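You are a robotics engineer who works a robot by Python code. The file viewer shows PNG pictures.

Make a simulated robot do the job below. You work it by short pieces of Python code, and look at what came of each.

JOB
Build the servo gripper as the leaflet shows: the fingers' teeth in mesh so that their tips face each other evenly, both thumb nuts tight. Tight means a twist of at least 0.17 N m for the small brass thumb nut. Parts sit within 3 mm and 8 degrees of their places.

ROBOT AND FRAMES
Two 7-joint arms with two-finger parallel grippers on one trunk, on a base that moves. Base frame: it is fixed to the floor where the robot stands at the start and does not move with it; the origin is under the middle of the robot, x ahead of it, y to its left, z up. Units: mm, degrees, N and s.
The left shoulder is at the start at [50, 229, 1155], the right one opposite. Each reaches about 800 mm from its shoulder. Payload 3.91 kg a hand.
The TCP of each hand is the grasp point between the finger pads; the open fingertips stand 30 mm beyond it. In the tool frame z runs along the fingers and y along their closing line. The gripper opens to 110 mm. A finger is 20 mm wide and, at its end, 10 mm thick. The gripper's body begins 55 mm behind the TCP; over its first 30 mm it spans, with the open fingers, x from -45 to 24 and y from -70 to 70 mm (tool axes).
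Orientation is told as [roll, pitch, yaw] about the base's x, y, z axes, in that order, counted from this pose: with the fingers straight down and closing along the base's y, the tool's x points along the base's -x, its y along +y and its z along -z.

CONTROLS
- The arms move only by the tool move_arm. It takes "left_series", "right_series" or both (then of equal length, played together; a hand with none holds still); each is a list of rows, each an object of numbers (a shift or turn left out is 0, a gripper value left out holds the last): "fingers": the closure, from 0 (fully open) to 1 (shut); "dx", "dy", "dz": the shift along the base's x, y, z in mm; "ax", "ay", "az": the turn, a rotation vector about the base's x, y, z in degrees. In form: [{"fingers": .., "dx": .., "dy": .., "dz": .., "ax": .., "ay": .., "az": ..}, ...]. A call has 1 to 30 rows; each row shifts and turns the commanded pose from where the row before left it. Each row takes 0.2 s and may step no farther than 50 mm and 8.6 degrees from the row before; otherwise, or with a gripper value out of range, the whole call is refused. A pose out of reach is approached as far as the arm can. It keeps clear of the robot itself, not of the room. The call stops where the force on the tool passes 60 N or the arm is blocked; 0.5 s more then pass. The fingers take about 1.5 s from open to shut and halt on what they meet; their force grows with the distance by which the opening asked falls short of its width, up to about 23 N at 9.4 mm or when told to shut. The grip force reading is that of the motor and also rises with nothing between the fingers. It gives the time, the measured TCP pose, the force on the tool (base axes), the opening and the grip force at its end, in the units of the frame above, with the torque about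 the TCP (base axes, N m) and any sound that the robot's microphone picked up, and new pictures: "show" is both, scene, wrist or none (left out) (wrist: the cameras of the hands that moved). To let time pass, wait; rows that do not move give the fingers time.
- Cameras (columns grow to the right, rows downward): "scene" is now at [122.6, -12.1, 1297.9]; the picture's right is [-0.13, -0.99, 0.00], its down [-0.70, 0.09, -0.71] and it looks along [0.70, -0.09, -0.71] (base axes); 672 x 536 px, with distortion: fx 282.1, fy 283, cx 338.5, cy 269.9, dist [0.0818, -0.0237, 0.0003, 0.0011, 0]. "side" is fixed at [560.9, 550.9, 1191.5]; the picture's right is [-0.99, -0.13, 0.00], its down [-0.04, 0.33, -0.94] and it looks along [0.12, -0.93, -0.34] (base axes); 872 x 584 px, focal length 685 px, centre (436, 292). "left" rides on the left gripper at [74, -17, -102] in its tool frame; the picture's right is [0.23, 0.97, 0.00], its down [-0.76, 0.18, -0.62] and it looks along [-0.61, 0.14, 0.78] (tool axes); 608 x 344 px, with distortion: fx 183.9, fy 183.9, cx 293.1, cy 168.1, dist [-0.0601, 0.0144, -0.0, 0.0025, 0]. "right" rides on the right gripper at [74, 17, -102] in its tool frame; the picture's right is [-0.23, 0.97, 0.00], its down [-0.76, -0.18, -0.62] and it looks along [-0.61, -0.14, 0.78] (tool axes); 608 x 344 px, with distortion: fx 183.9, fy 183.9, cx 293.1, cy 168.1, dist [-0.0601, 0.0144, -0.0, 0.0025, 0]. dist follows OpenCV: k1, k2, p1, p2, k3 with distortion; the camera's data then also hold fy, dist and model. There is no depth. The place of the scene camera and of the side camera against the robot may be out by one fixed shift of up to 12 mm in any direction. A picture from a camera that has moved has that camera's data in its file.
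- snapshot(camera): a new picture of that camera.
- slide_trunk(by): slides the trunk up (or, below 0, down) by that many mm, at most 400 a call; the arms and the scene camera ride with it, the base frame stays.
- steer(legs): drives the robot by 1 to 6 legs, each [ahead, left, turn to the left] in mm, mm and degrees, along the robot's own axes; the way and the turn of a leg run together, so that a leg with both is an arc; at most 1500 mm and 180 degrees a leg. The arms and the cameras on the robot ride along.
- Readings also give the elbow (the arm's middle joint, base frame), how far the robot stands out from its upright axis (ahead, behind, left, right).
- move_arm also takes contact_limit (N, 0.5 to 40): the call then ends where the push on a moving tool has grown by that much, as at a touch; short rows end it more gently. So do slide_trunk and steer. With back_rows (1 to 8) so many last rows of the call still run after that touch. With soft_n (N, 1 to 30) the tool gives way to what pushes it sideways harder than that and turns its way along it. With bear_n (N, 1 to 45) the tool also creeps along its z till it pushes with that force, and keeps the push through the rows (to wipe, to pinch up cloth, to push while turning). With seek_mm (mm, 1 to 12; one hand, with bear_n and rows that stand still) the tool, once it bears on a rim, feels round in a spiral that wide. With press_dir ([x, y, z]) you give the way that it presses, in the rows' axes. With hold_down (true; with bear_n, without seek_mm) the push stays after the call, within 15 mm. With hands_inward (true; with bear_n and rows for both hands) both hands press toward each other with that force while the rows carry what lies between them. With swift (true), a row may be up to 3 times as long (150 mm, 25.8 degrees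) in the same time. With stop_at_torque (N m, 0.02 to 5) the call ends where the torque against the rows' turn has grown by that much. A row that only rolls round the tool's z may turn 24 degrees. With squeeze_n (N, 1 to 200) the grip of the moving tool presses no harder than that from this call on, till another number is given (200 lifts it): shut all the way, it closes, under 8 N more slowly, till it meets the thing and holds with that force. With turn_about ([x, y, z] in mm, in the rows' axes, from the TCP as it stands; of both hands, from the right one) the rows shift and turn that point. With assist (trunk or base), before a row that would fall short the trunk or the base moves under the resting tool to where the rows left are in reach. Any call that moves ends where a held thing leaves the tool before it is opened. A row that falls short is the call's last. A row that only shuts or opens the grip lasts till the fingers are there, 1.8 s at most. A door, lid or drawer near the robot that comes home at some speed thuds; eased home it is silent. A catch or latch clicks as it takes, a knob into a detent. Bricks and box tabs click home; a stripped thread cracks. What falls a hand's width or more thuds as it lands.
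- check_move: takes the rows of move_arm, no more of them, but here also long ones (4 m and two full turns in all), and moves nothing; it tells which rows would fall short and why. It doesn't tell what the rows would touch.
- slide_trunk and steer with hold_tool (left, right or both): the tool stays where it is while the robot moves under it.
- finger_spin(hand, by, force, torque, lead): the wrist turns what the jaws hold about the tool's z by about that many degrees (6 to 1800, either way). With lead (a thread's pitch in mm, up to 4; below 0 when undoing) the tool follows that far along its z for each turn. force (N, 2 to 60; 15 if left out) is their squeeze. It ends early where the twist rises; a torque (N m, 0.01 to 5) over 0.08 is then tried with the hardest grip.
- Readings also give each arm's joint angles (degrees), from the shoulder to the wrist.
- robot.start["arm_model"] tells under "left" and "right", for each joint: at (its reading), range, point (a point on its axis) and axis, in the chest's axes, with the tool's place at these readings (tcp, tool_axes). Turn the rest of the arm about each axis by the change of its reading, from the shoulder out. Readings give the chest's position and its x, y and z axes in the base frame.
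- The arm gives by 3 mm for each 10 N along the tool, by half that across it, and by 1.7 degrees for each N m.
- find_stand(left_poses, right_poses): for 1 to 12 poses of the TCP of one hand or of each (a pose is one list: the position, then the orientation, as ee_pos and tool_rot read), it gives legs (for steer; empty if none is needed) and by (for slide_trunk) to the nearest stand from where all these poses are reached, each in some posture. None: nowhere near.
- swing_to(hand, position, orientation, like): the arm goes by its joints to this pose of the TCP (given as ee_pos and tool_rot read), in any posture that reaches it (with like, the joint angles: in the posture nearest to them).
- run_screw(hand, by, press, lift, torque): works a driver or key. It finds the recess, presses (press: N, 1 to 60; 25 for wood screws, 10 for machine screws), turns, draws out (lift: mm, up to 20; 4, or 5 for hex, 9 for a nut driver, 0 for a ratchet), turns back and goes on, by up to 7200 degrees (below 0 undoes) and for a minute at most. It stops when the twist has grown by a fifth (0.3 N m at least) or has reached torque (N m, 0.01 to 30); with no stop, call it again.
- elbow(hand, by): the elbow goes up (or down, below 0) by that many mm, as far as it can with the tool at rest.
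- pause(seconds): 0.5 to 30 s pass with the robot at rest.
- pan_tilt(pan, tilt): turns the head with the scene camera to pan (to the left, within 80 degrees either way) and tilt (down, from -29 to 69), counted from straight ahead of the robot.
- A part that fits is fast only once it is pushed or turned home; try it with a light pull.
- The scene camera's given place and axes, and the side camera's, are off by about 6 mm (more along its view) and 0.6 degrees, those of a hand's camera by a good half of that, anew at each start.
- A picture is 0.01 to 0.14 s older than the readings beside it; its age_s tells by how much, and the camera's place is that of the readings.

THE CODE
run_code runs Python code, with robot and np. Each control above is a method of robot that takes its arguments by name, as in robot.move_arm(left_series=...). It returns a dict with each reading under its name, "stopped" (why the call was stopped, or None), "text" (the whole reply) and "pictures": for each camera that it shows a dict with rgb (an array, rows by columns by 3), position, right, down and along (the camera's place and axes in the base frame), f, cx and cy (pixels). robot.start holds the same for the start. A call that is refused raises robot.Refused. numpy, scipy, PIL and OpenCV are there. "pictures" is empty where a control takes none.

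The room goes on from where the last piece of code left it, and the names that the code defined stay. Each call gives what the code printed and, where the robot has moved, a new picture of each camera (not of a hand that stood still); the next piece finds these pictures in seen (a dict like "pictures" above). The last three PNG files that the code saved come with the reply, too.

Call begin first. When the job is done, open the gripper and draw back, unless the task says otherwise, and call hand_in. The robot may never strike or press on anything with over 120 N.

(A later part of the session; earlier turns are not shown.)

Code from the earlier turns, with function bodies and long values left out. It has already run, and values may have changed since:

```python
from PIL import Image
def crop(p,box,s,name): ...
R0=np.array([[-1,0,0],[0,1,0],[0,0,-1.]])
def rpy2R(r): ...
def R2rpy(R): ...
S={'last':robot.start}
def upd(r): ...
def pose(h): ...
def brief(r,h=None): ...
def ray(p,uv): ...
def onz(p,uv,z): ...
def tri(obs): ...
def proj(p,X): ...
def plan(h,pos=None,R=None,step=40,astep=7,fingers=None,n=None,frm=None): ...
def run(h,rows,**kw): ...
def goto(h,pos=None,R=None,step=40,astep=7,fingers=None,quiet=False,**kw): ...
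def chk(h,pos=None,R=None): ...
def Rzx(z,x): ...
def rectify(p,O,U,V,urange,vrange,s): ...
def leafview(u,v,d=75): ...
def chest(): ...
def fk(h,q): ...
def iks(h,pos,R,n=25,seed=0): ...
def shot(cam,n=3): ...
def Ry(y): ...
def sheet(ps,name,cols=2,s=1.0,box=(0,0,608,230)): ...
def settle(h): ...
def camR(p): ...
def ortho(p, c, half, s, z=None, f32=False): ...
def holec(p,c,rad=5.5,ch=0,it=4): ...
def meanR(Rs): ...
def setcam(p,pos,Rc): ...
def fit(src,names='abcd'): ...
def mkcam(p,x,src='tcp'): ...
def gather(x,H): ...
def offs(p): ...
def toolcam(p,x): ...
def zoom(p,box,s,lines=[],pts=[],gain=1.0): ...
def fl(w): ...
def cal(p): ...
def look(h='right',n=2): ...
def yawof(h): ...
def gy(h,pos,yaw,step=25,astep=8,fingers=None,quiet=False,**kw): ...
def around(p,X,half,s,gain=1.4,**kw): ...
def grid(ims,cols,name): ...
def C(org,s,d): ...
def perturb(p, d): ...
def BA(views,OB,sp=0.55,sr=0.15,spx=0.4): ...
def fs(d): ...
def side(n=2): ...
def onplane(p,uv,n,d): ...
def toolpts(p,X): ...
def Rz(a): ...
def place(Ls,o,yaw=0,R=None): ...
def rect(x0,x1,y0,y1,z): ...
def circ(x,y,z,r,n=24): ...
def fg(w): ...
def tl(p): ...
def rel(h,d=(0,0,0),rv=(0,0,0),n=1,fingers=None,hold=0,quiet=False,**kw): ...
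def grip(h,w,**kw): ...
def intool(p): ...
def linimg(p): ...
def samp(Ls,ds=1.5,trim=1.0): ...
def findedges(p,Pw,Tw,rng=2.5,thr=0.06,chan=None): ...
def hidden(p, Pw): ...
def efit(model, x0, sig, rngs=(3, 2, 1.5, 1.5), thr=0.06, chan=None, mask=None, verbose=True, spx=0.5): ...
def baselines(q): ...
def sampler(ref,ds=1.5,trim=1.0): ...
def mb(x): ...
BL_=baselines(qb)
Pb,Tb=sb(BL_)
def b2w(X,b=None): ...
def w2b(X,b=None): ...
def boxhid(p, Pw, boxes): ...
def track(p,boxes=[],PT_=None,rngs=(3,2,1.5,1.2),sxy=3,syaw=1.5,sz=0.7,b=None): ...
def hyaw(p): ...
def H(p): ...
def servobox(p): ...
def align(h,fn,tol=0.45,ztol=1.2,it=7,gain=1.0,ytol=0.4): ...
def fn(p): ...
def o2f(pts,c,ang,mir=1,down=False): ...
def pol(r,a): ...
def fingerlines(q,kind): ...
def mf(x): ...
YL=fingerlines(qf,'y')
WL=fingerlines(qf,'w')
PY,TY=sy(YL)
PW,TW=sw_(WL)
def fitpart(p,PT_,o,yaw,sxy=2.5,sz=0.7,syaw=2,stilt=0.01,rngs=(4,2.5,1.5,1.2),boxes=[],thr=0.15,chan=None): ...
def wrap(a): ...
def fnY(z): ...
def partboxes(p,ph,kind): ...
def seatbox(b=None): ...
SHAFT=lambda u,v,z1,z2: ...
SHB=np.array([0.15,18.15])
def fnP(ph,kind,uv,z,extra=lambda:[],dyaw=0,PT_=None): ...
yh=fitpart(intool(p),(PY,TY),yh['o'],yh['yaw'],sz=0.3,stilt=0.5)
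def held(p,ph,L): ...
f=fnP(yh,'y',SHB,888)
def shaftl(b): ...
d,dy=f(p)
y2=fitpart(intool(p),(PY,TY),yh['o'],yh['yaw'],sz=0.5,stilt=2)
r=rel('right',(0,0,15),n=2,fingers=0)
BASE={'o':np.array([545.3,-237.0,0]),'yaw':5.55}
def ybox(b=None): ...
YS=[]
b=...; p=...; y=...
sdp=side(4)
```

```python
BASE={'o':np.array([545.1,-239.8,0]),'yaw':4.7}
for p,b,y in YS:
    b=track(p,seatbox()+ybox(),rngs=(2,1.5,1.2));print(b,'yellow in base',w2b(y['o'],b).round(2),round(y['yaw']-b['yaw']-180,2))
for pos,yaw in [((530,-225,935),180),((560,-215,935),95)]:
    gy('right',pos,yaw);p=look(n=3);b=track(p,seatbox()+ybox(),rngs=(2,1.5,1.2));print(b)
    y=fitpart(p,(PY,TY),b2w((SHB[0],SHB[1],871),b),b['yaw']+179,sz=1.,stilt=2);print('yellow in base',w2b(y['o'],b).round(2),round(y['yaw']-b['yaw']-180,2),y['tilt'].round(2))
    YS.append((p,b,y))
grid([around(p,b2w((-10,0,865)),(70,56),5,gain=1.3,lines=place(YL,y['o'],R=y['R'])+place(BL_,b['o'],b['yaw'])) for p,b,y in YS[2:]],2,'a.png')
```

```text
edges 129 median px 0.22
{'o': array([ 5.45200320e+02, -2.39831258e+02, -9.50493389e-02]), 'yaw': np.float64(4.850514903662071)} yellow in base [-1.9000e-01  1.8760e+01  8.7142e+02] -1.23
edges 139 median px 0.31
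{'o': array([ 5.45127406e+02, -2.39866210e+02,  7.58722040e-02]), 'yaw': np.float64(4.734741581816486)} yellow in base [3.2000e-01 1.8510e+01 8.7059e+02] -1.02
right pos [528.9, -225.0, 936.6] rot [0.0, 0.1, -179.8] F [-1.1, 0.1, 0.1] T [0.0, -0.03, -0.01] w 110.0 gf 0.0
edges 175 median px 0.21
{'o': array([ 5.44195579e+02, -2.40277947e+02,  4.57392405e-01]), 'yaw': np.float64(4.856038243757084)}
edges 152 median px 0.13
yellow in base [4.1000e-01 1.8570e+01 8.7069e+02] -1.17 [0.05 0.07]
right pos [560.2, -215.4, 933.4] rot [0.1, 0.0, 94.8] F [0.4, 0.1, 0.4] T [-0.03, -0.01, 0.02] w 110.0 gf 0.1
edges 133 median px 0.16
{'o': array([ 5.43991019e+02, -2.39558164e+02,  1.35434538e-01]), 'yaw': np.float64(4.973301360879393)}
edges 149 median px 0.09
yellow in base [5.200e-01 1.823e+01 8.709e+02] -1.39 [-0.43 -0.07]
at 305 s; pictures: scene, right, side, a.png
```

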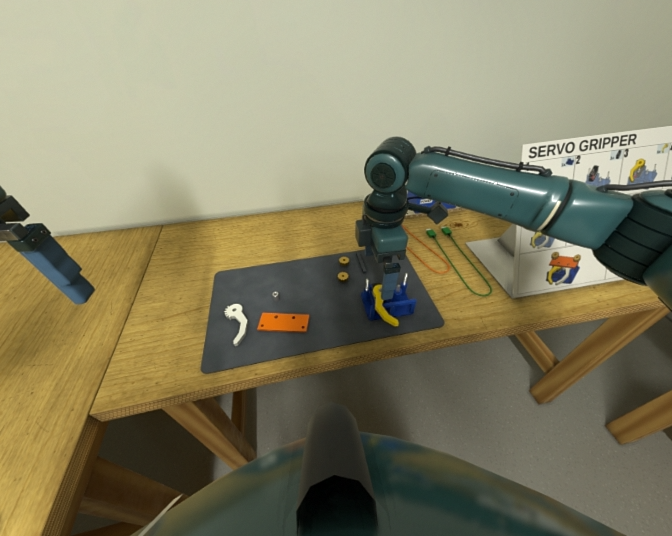

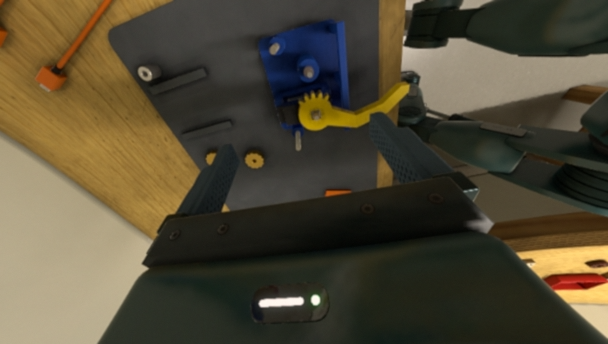

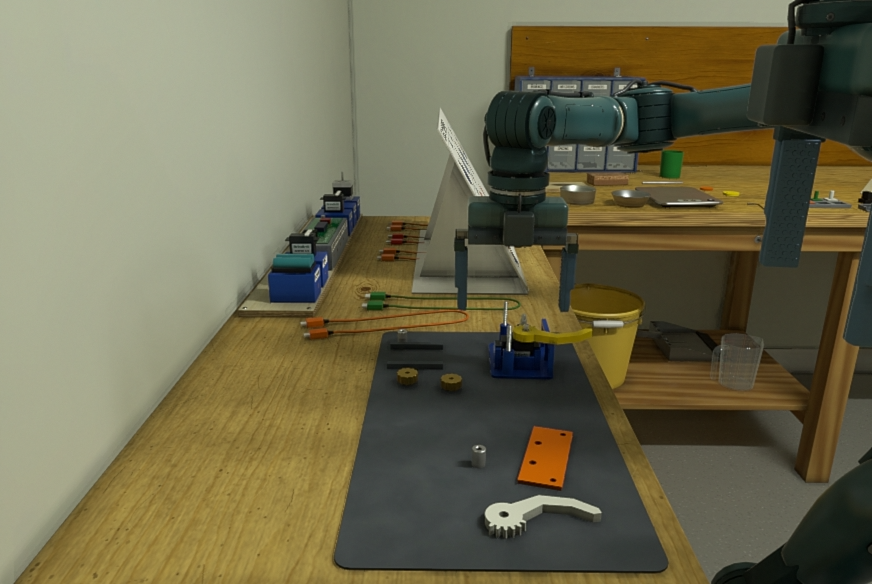

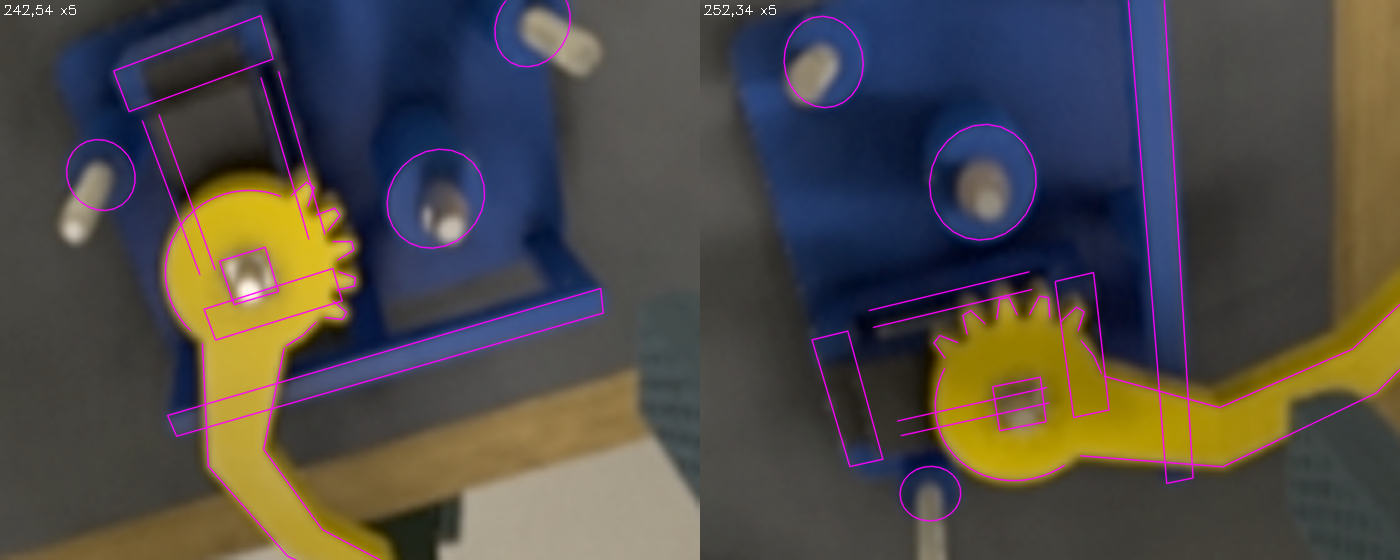

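```python
BASE={'o':np.array([544.5,-239.9,0]),'yaw':4.86}
YB={'o':np.array([0.4,18.45,870.8]),'yaw':178.8}
gy('right',(560,-150,960),150)
r=upd(robot.steer(legs=[[0,50,0]]));print(r['robot x, y, heading'],r['stopped'])
WP={'o':np.array([559.63,81.52,829.1]),'yaw':196.6}
GW=np.array([24.4,9.8,0])
gp=WP['o']+Rz(WP['yaw'])@GW
r=gy('right',(gp[0],gp[1]-60,930),200,fingers=fg(34))
chk('right',(gp[0],gp[1],853),Ry(218.1))
r=gy('right',(gp[0],gp[1],885),218.1);print(r['right_joint angles'],r['right_elbow'])
def fnW(z):
    def fn(p):
        y=fitpart(p,(PW,TW),WP['o'],WP['yaw'],sz=1.0);S['y']=y
        g=y['o']+Rz(y['yaw'])@GW+[0,0,z]
        return g-p['tcp'],wrap(y['yaw']+21.5-hyaw(p))
    return fn
p=look();print(fnW(33)(p));y=S['y'];print(y['o'],y['yaw'])
Image.fromarray(around(p,y['o']+[-25,0,0],(70,70),6,gain=1.2,lines=place(WL,y['o'],y['yaw']))).save('a.png')
```

```text
right pos [560.0, -148.9, 959.7] rot [0.0, 0.5, 150.4] F [-0.7, -0.2, -0.5] T [0.01, -0.02, 0.02] w 110.0 gf 0.1
[62.8, -57.1, -0.1] None
right pos [537.9, 4.8, 931.3] rot [0.4, 0.1, -159.8] F [0.0, 0.2, -0.9] T [-0.02, 0.03, 0.04] w 33.9 gf 0.0
every row is in reach
right pos [543.4, 67.8, 883.0] rot [-0.3, 0.0, -142.3] F [-0.1, -0.2, -0.2] T [-0.04, 0.01, 0.04] w 33.9 gf 0.1
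[77.9, -12.9, -87.8, 52.6, 77.9, -86.5, -152.3] [404.3, -200.1, 1095.8]
edges 153 median px 0.08
(array([ -5.95032885,  -1.36961135, -21.94142811]), np.float64(0.2197657962849462))
[558.42463578  81.79819665 828.84717171] 196.5188769061215
at 312 s; pictures: scene, right, left, side, a.png
```

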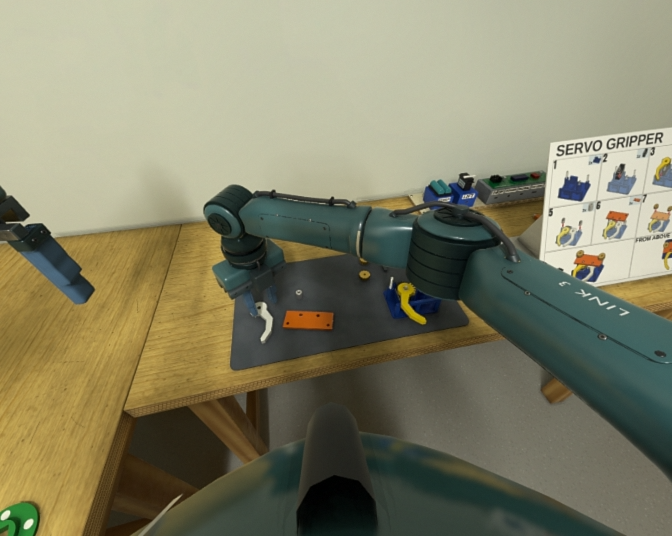

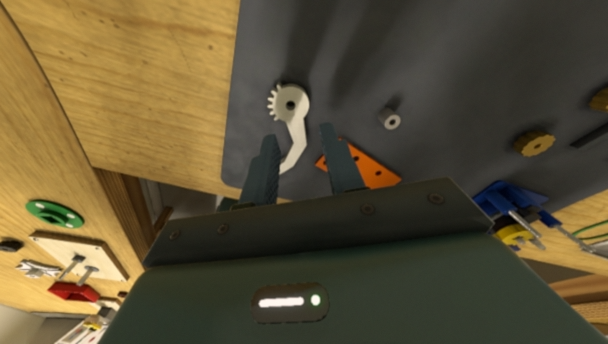

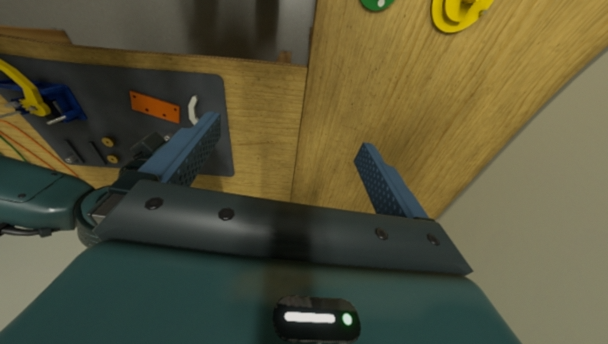

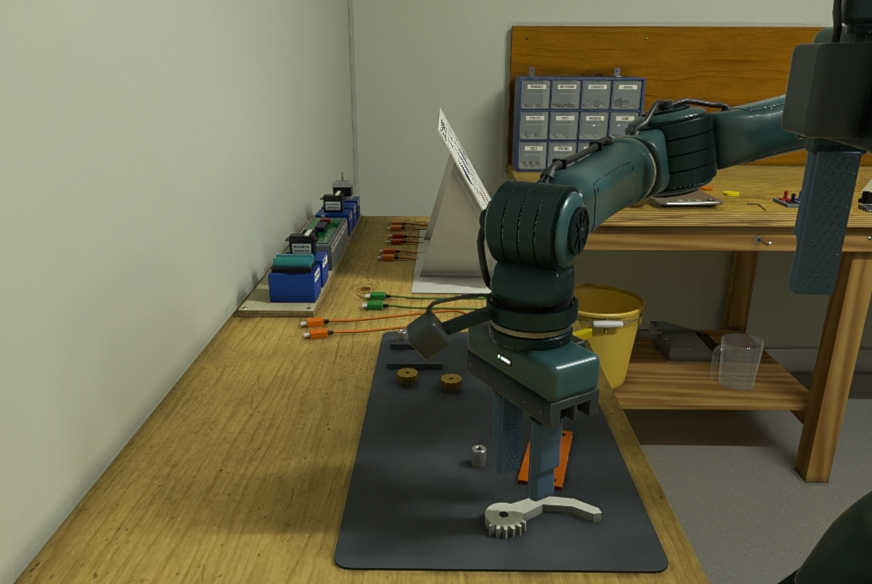

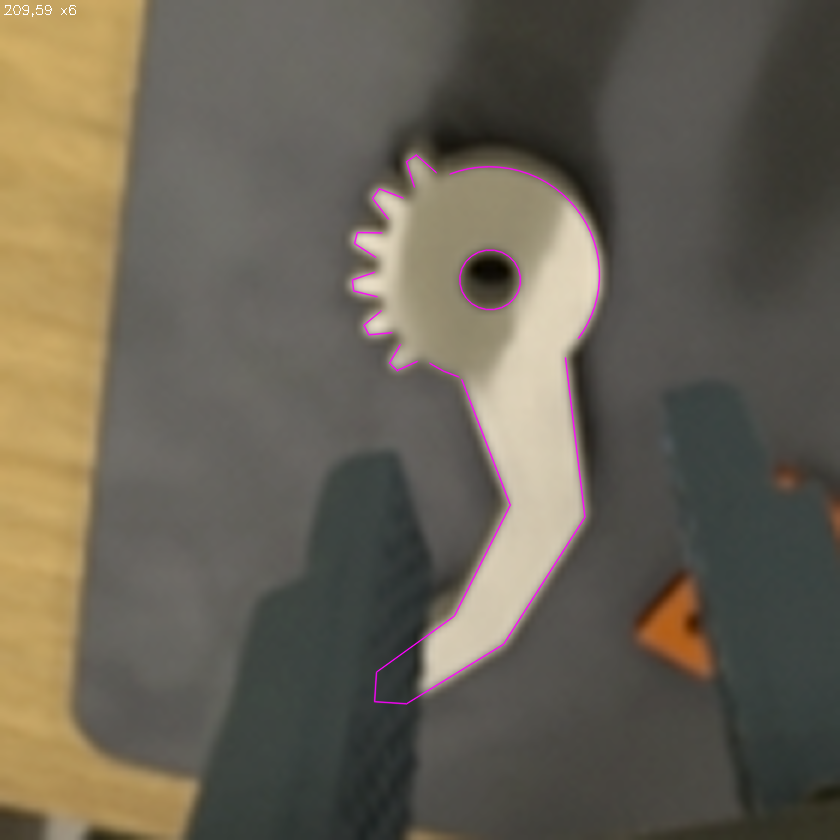

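```python
WP={'o':y['o'].copy(),'yaw':y['yaw']}
p,ok=align('right',fnW(33),tol=1.2,ztol=2,it=4)
p,ok=align('right',fnW(24),tol=1.0,ztol=0.8,it=4);y=S['y']
print('hub in hand',H(p).T@(y['o']-p['tcp']))
grip('right',0,squeeze_n=6)
grip('right',0,squeeze_n=200)
p=look(n=3);w0=fitpart(intool(p),(PW,TW),H(p).T@(y['o']-p['tcp']),-21.5,sz=0.5);print(w0['o'],w0['yaw'])
rel('right',(0,0,8),n=4);rel('right',(0,0,80),n=4)
p=look(n=3);wh=fitpart(intool(p),(PW,TW),w0['o'],w0['yaw'],sz=0.5,stilt=2);print(wh['o'],wh['yaw'],wh['tilt'])
sdp=side(3)
grid([around(intool(p),wh['o']+[20,0,0],(60,60),6,gain=1.2,lines=place(WL,wh['o'],R=wh['R'])),around(sdp,p['tcp']+[-10,0,-25],(72,72),5)],2,'a.png')
```

```text
edges 153 median px 0.08
0 need [ -6.    -1.25 -22.11] 0.28 tcp [543.8  66.8 883.8]
edges 152 median px 0.09
1 need [ 0.99  0.57 -0.21] -0.04 tcp [537.6  64.4 862.2]
edges 152 median px 0.08
0 need [ 1.07  0.48 -9.23] -0.05 tcp [537.5  64.5 862.2]
edges 153 median px 0.08
1 need [ 0.84 -0.01  0.47] 0.06 tcp [537.   65.1 852.9]
hub in hand [-26.97434109   0.43288597 -23.49493923]
right pos [537.4, 65.5, 853.3] rot [0.0, 0.0, -141.7] F [-0.1, 0.9, 3.4] T [-0.02, 0.01, 0.01] w 14.6 gf 5.8
right pos [537.4, 65.5, 853.3] rot [0.0, 0.0, -141.7] F [0.7, 0.2, 3.1] T [0.02, 0.06, -0.01] w 14.1 gf 22.2
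edges 108 median px 0.11
[-26.51056968  -0.60828157 -23.63465941] -20.859219725108353
right pos [536.4, 64.8, 859.9] rot [0.0, 0.0, -141.8] F [-0.2, 0.0, -0.2] T [0.02, -0.01, -0.01] w 14.1 gf 22.1
right pos [534.6, 63.8, 942.5] rot [0.0, 0.0, -141.7] F [-0.5, -0.3, 0.0] T [0.02, 0.01, 0.0] w 14.1 gf 22.2
edges 98 median px 0.1
[-26.51175039  -0.60878701 -23.52902533] -20.957866326242595 [-0.23555774 -0.11209356]
at 322 s; pictures: scene, right, side, a.png
```

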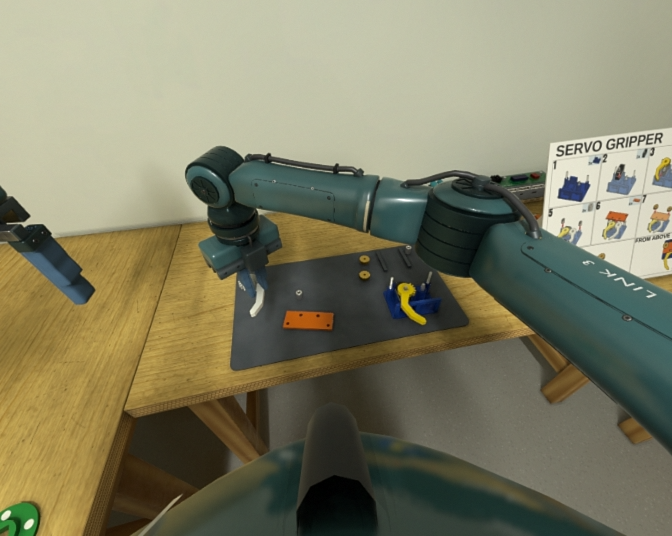

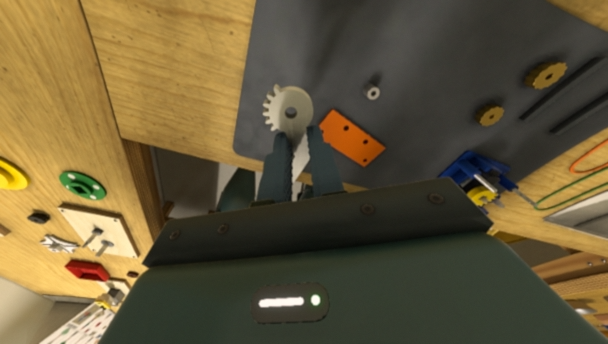

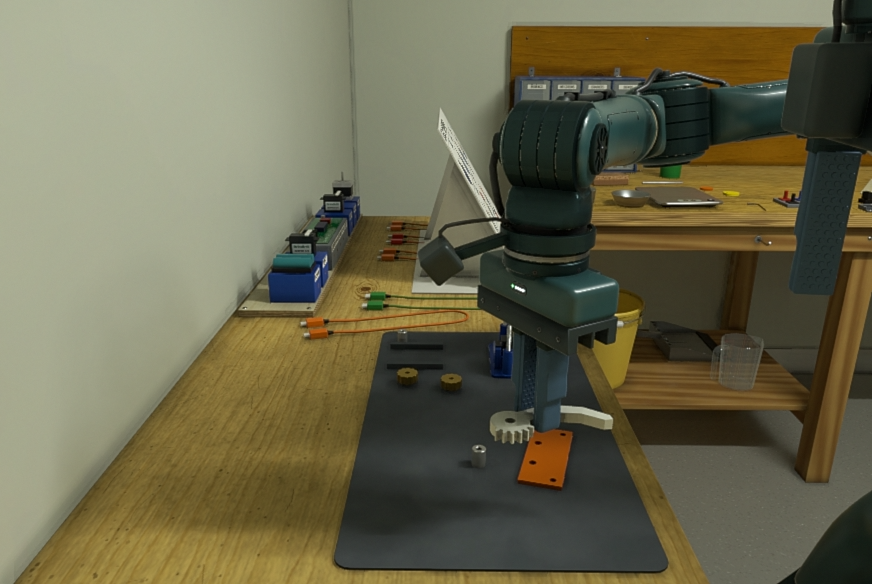

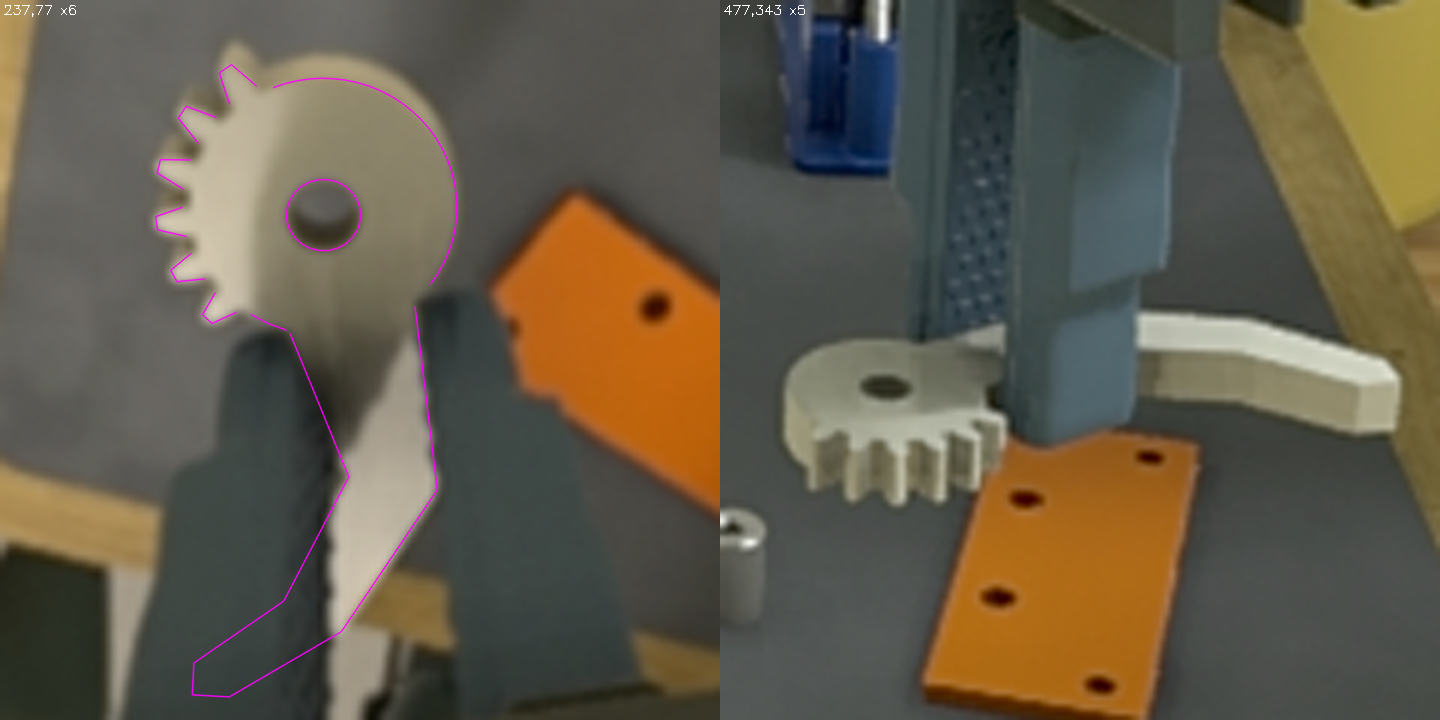

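```python
def ybox(b=None):
    b=b or BASE
    fake={'tcp':np.zeros(3),'R':R0};return partboxes(fake,{'o':b2w(YB['o']-[0,0,0.8],b),'R':Rz(b['yaw']+YB['yaw'])},'y')
Ry_=Rz(YB['yaw'])
PTY=(np.vstack([Pb,PY@Ry_.T+YB['o']]),np.vstack([Tb,TY@Ry_.T]))
PINB=np.array([0.05,-18.45])
def align2(h,fn,tol=0.5,ztol=1.2,it=6,ytol=0.4,lim=3):
    # averages the arm's scatter instead of chasing it
    cum=np.zeros(4);E=[];last=None
    for k in range(it):
        p=look(h,2);d,dy=fn(p);need=np.r_[d,dy]
        print(k,'need',need.round(2),'tcp',p['tcp'].round(1))
        if np.hypot(d[0],d[1])<tol and abs(d[2])<ztol and abs(dy)<ytol: return p,True
        if k==it-1: break
        if np.linalg.norm(d)>3: E=[]
        if last is None or np.linalg.norm(need[:3]-last[:3])>0.35 or not E: E.append(cum+need)
        last=need;m=np.mean(E,0)-cum
        if np.linalg.norm(m[:3])<1.2:
            rows=[dict(dx=m[0],dy=m[1],dz=m[2]+2.0,az=m[3]),{},dict(dz=-2.0)]
            r=upd(robot.move_arm(**{h+'_series':[{a:float(v) for a,v in rw.items()} for rw in rows]},contact_limit=lim))
        else: r=rel(h,m[:3],(0,0,m[3]),n=max(2,int(np.linalg.norm(m[:3])/3)),quiet=True,contact_limit=lim)
        if r['stopped']: print(r['stopped']);return look(h,2),False
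        cum+=m
        if np.linalg.norm(d)>3: E=[]
    return p,False
hy=BASE['yaw']+180.5-wh['yaw'];t=b2w((PINB[0],PINB[1],0))-Rz(hy)@wh['o'];print(hy,t)
gy('right',(t[0],t[1]+100,950),hy)
r=gy('right',(t[0],t[1],945),hy);print(r['right_joint angles'])
p=look(n=3);wh=fitpart(intool(p),(PW,TW),wh['o'],wh['yaw'],sz=0.3,stilt=0.5);print(wh['o'],wh['yaw'],wh['tilt'])
b=track(p,seatbox()+partboxes(p,wh,'w')+ybox(),PT_=PTY,rngs=(5,3,2,1.2));print(b)
Image.fromarray(around(p,b2w((-5,0,865)),(80,60),6,gain=1.3,lines=place(BL_+place(YL,YB['o'],YB['yaw']),b['o'],b['yaw'])+held(p,wh,WL))).save('a.png')
```

```text
206.3178663262426 [ 522.61907436 -270.57911909   23.52902533]
right pos [521.8, -167.9, 949.1] rot [-0.4, 0.2, -153.9] F [0.6, 0.0, 0.1] T [-0.02, 0.02, 0.02] w 14.1 gf 22.1
right pos [524.7, -271.8, 944.1] rot [0.0, 0.0, -153.8] F [0.4, -0.1, -0.8] T [0.01, -0.01, 0.0] w 14.1 gf 22.1
[80.5, 47.4, -82.2, 101.9, 83.9, -92.2, -152.4]
edges 92 median px 0.12
[-26.51139784  -0.62912021 -23.48228382] -20.959805016519102 [-0.00942442 -0.11581795]
edges 240 median px 0.13
{'o': array([ 5.44723619e+02, -2.38616475e+02,  1.26947138e-01]), 'yaw': np.float64(4.925097099791706)}
at 326 s; pictures: scene, right, side, a.png
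```

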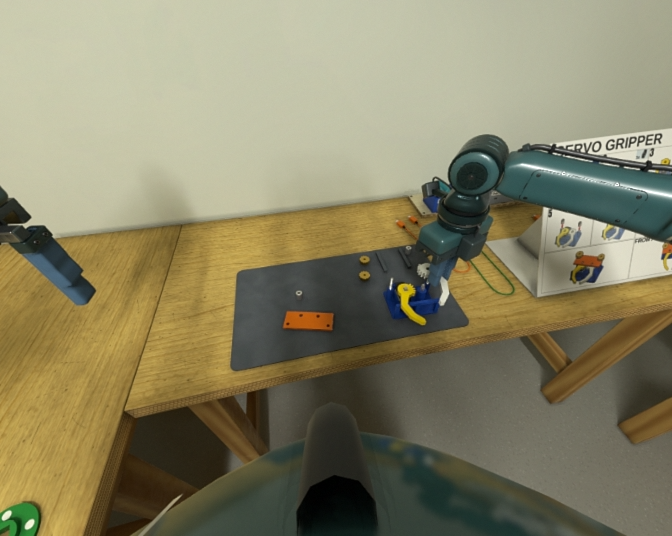

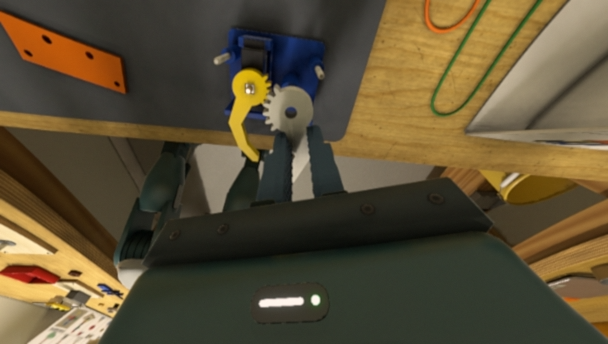

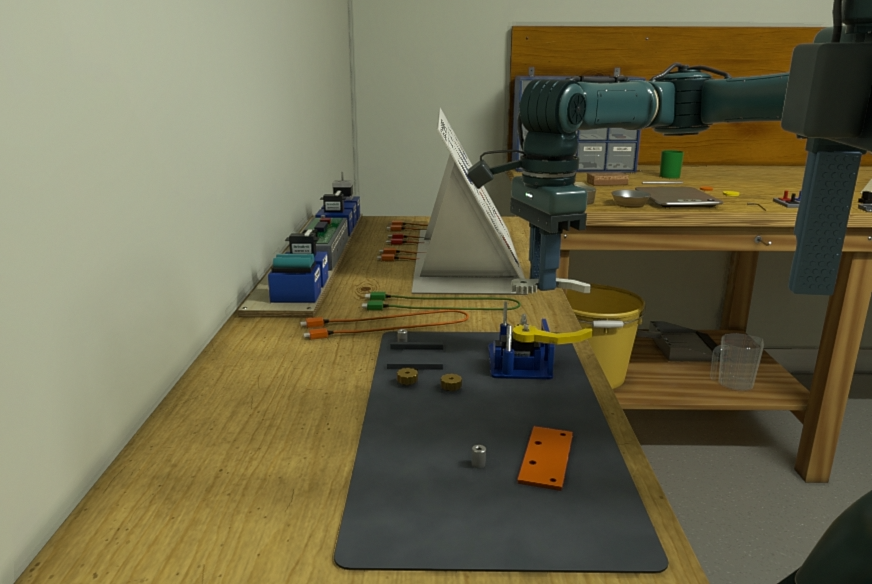

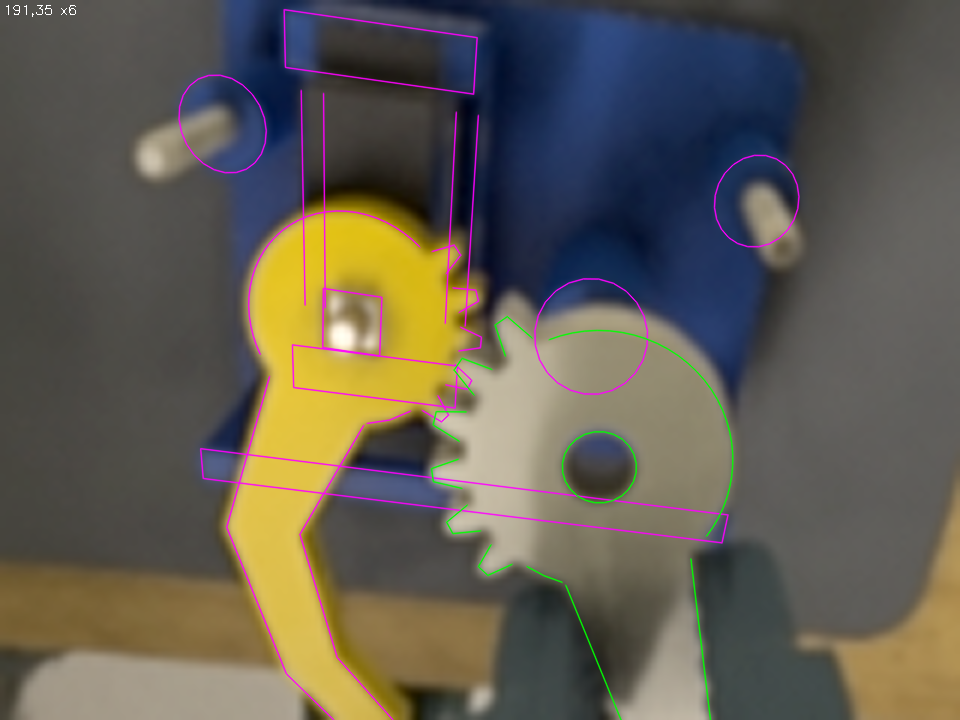

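```python
BASE={'o':np.r_[b['o'][:2],0],'yaw':b['yaw']}
fW=lambda z:fnP(wh,'w',PINB,z,extra=ybox,dyaw=0.5,PT_=PTY)
p,ok=align2('right',fW(898),tol=1.5,ztol=2,it=3)
p,ok=align2('right',fW(890.5),tol=0.6,ztol=1.2,it=5);b=S['b']
sdp=side(3)
def pinl(b): return [(l,(0,255,255)) for l in place([circ(PINB[0],PINB[1],877.5,2.5)],b['o'],b['yaw'])]
grid([around(p,b2w((0,0,875)),(50,45),8,gain=1.2,lines=pinl(b)+place(place(YL,YB['o'],YB['yaw']),b['o'],b['yaw'])),around(sdp,(530,-235,870),(60,60),6,gain=1.4)],2,'a.png') if False else None
Image.fromarray(np.hstack([around(p,b2w((0,0,875)),(50,45),8,gain=1.2,lines=pinl(b)+place(place(YL,YB['o'],YB['yaw']),b['o'],b['yaw'])),around(sdp,(530,-235,870),(60,60),6,gain=1.4)])).save('a.png')
```

```text
edges 236 median px 0.13
0 need [ -2.51   1.48 -23.1    0.23] tcp [ 524.7 -270.8  944.9]
edges 233 median px 0.13
1 need [ 0.15  0.65  0.72 -0.27] tcp [ 522.1 -270.6  920.9]
edges 241 median px 0.13
0 need [ 0.06  0.61 -6.95 -0.29] tcp [ 522.1 -270.5  921. ]
edges 246 median px 0.12
1 need [-1.76  0.15  1.05  0.19] tcp [ 523.6 -269.3  913.3]
edges 235 median px 0.12
2 need [ 0.49  0.49 -1.16 -0.37] tcp [ 521.9 -270.8  915.8]
edges 236 median px 0.14
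3 need [ 1.27 -0.63 -0.2   0.12] tcp [ 521.2 -269.   914.8]
edges 236 median px 0.13
4 need [ 0.32  0.47 -1.09  0.19] tcp [ 522.3 -270.4  915.6]
at 335 s; pictures: scene, right, side, a.png
```

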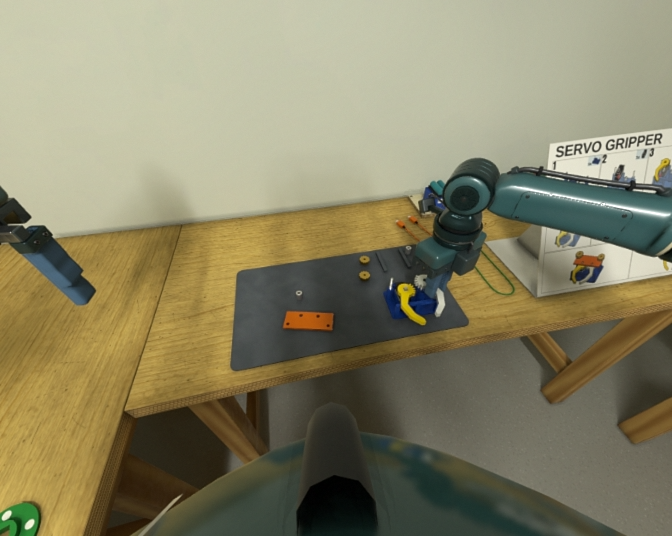

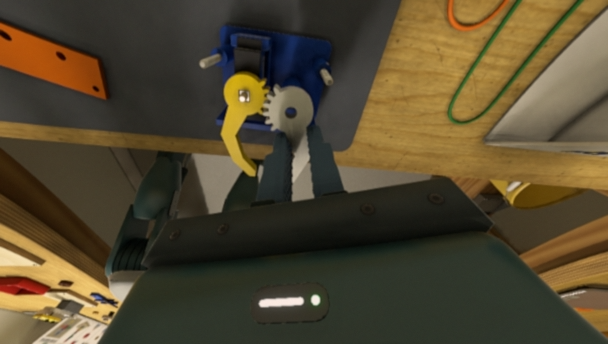

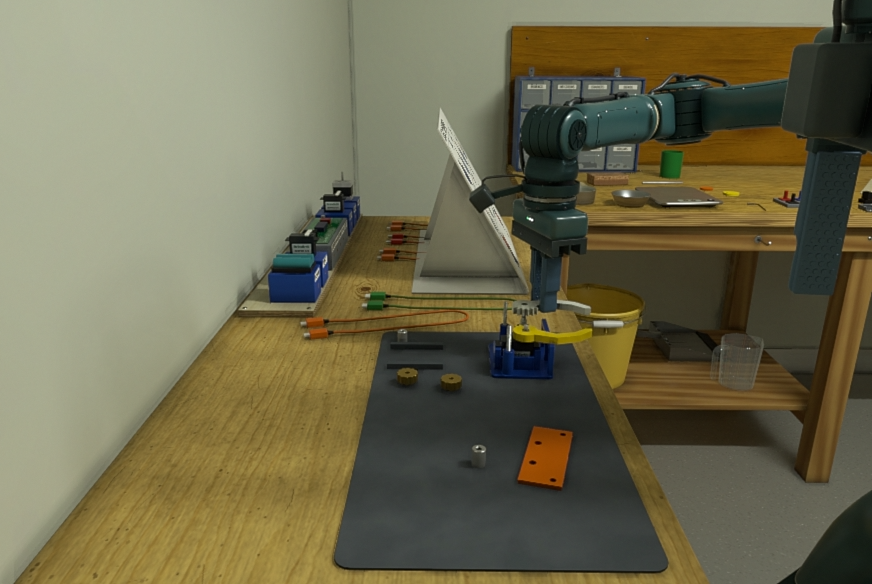

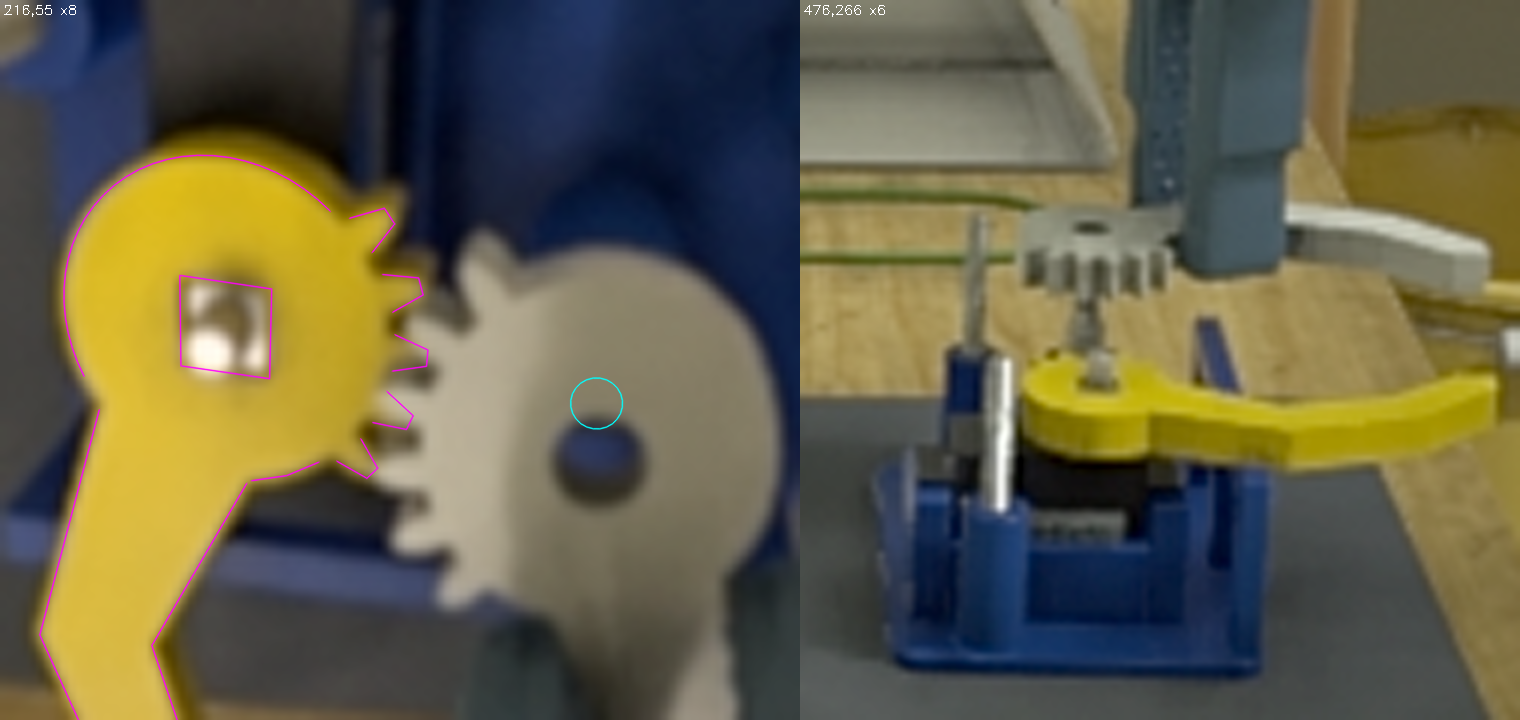

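```python
r=rel('right',(0.1,0.1,-8.5),n=8,contact_limit=2.5)
p,ok=align2('right',fW(883),tol=0.55,ztol=1.5,it=4,lim=2.5);b=S['b']
w2=fitpart(intool(p),(PW,TW),wh['o'],wh['yaw'],sz=0.3,stilt=2);print(w2['o'],w2['yaw'],w2['tilt'])
sdp=side(3)
def meshview(p,b,ph):
    o=p['tcp']+H(p)@ph['o'];o[2]=870.8+b['o'][2]
    return around(p,b2w((0,0,875)),(50,45),8,gain=1.2,lines=pinl(b)+place(place(YL,YB['o'],YB['yaw']),b['o'],b['yaw'])+[(l,(0,255,0)) for l in place(WL,o,R=H(p)@ph['R'])])
Image.fromarray(np.hstack([meshview(p,b,w2),around(sdp,(530,-235,870),(60,60),6,gain=1.4)])).save('a.png')
```

```text
right pos [520.4, -269.9, 905.4] rot [0.1, -0.1, -153.8] F [-0.1, -0.2, 0.9] T [-0.03, 0.0, -0.03] w 14.1 gf 22.1
edges 247 median px 0.13
0 need [ 1.19  0.19  1.95 -0.21] tcp [ 520.7 -270.1  905.4]
edges 249 median px 0.13
1 need [ 0.37 -0.59  0.   -0.1 ] tcp [ 522.2 -269.5  906.7]
edges 248 median px 0.12
2 need [-0.82 -0.43 -1.17 -0.19] tcp [ 522.5 -269.4  907.9]
edges 239 median px 0.11
3 need [-0.8  -0.44 -0.22 -0.16] tcp [ 522.4 -269.2  907.2]
edges 97 median px 0.13
[-26.58115926  -0.57740901 -23.45256363] -21.05594539181098 [-0.37610359 -0.24366745]
at 342 s; pictures: scene, right, side, a.png
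```

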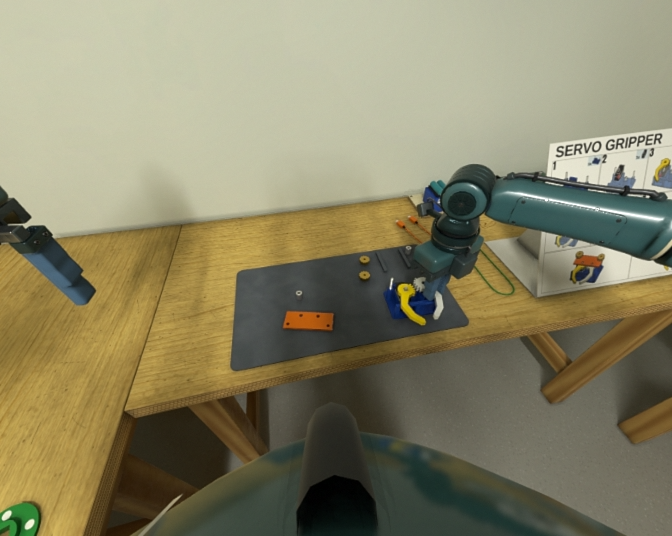

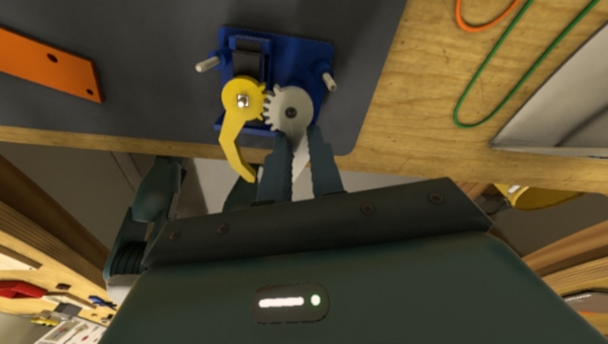

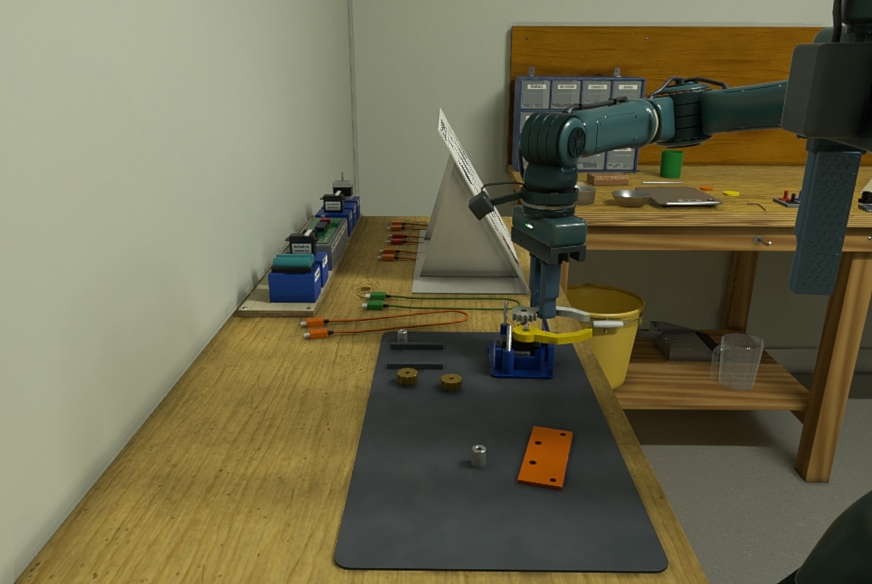

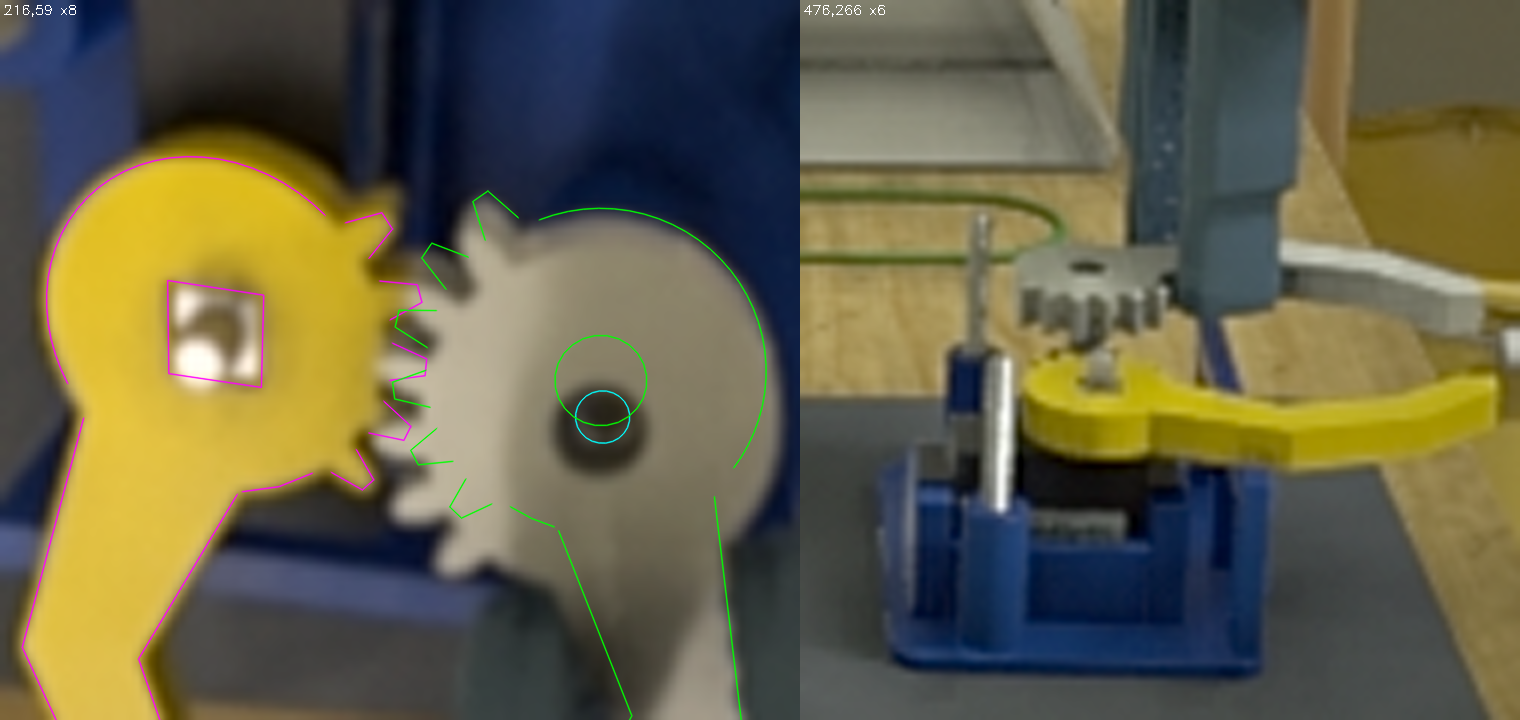

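```python
r=rel('right',(-0.6,-0.35,-2),n=2,contact_limit=2)
p=look();d,dy=fW(871)(p);print(d.round(2),dy)
if not r['stopped']:
    r=rel('right',(d[0]*0.4,d[1]*0.4,-6),n=8,contact_limit=2)
    p=look();d,dy=fW(871)(p);print(d.round(2),dy)
b=S['b'];print(b)
w2=fitpart(intool(p),(PW,TW),wh['o'],wh['yaw'],sz=0.3,stilt=2);print(w2['o'],w2['yaw'],w2['tilt'])
sdp=side(3)
Image.fromarray(np.hstack([meshview(p,b,w2),around(sdp,(530,-235,870),(60,60),6,gain=1.4)])).save('a.png')
```

```text
right pos [521.7, -269.5, 904.1] rot [0.1, -0.1, -153.8] F [0.1, 0.0, 0.0] T [-0.02, 0.01, -0.02] w 14.1 gf 22.1
edges 244 median px 0.14
[-0.51  1.24 -9.43] -0.16225142010148375
right pos [521.2, -270.4, 898.6] rot [0.1, -0.1, -153.9] F [0.2, 0.1, 0.0] T [0.0, -0.01, -0.01] w 14.1 gf 21.7
edges 253 median px 0.16
[ 0.15 -0.01 -3.29] -1.0026013839350298
{'o': array([ 544.27193577, -239.47971677,    0.66732052]), 'yaw': np.float64(3.700985890507466)}
edges 95 median px 0.13
[-26.57362635  -0.57863418 -23.4479357 ] -20.97708956355947 [-0.24179268 -0.10221014]
at 346 s; pictures: scene, right, side, a.png
```

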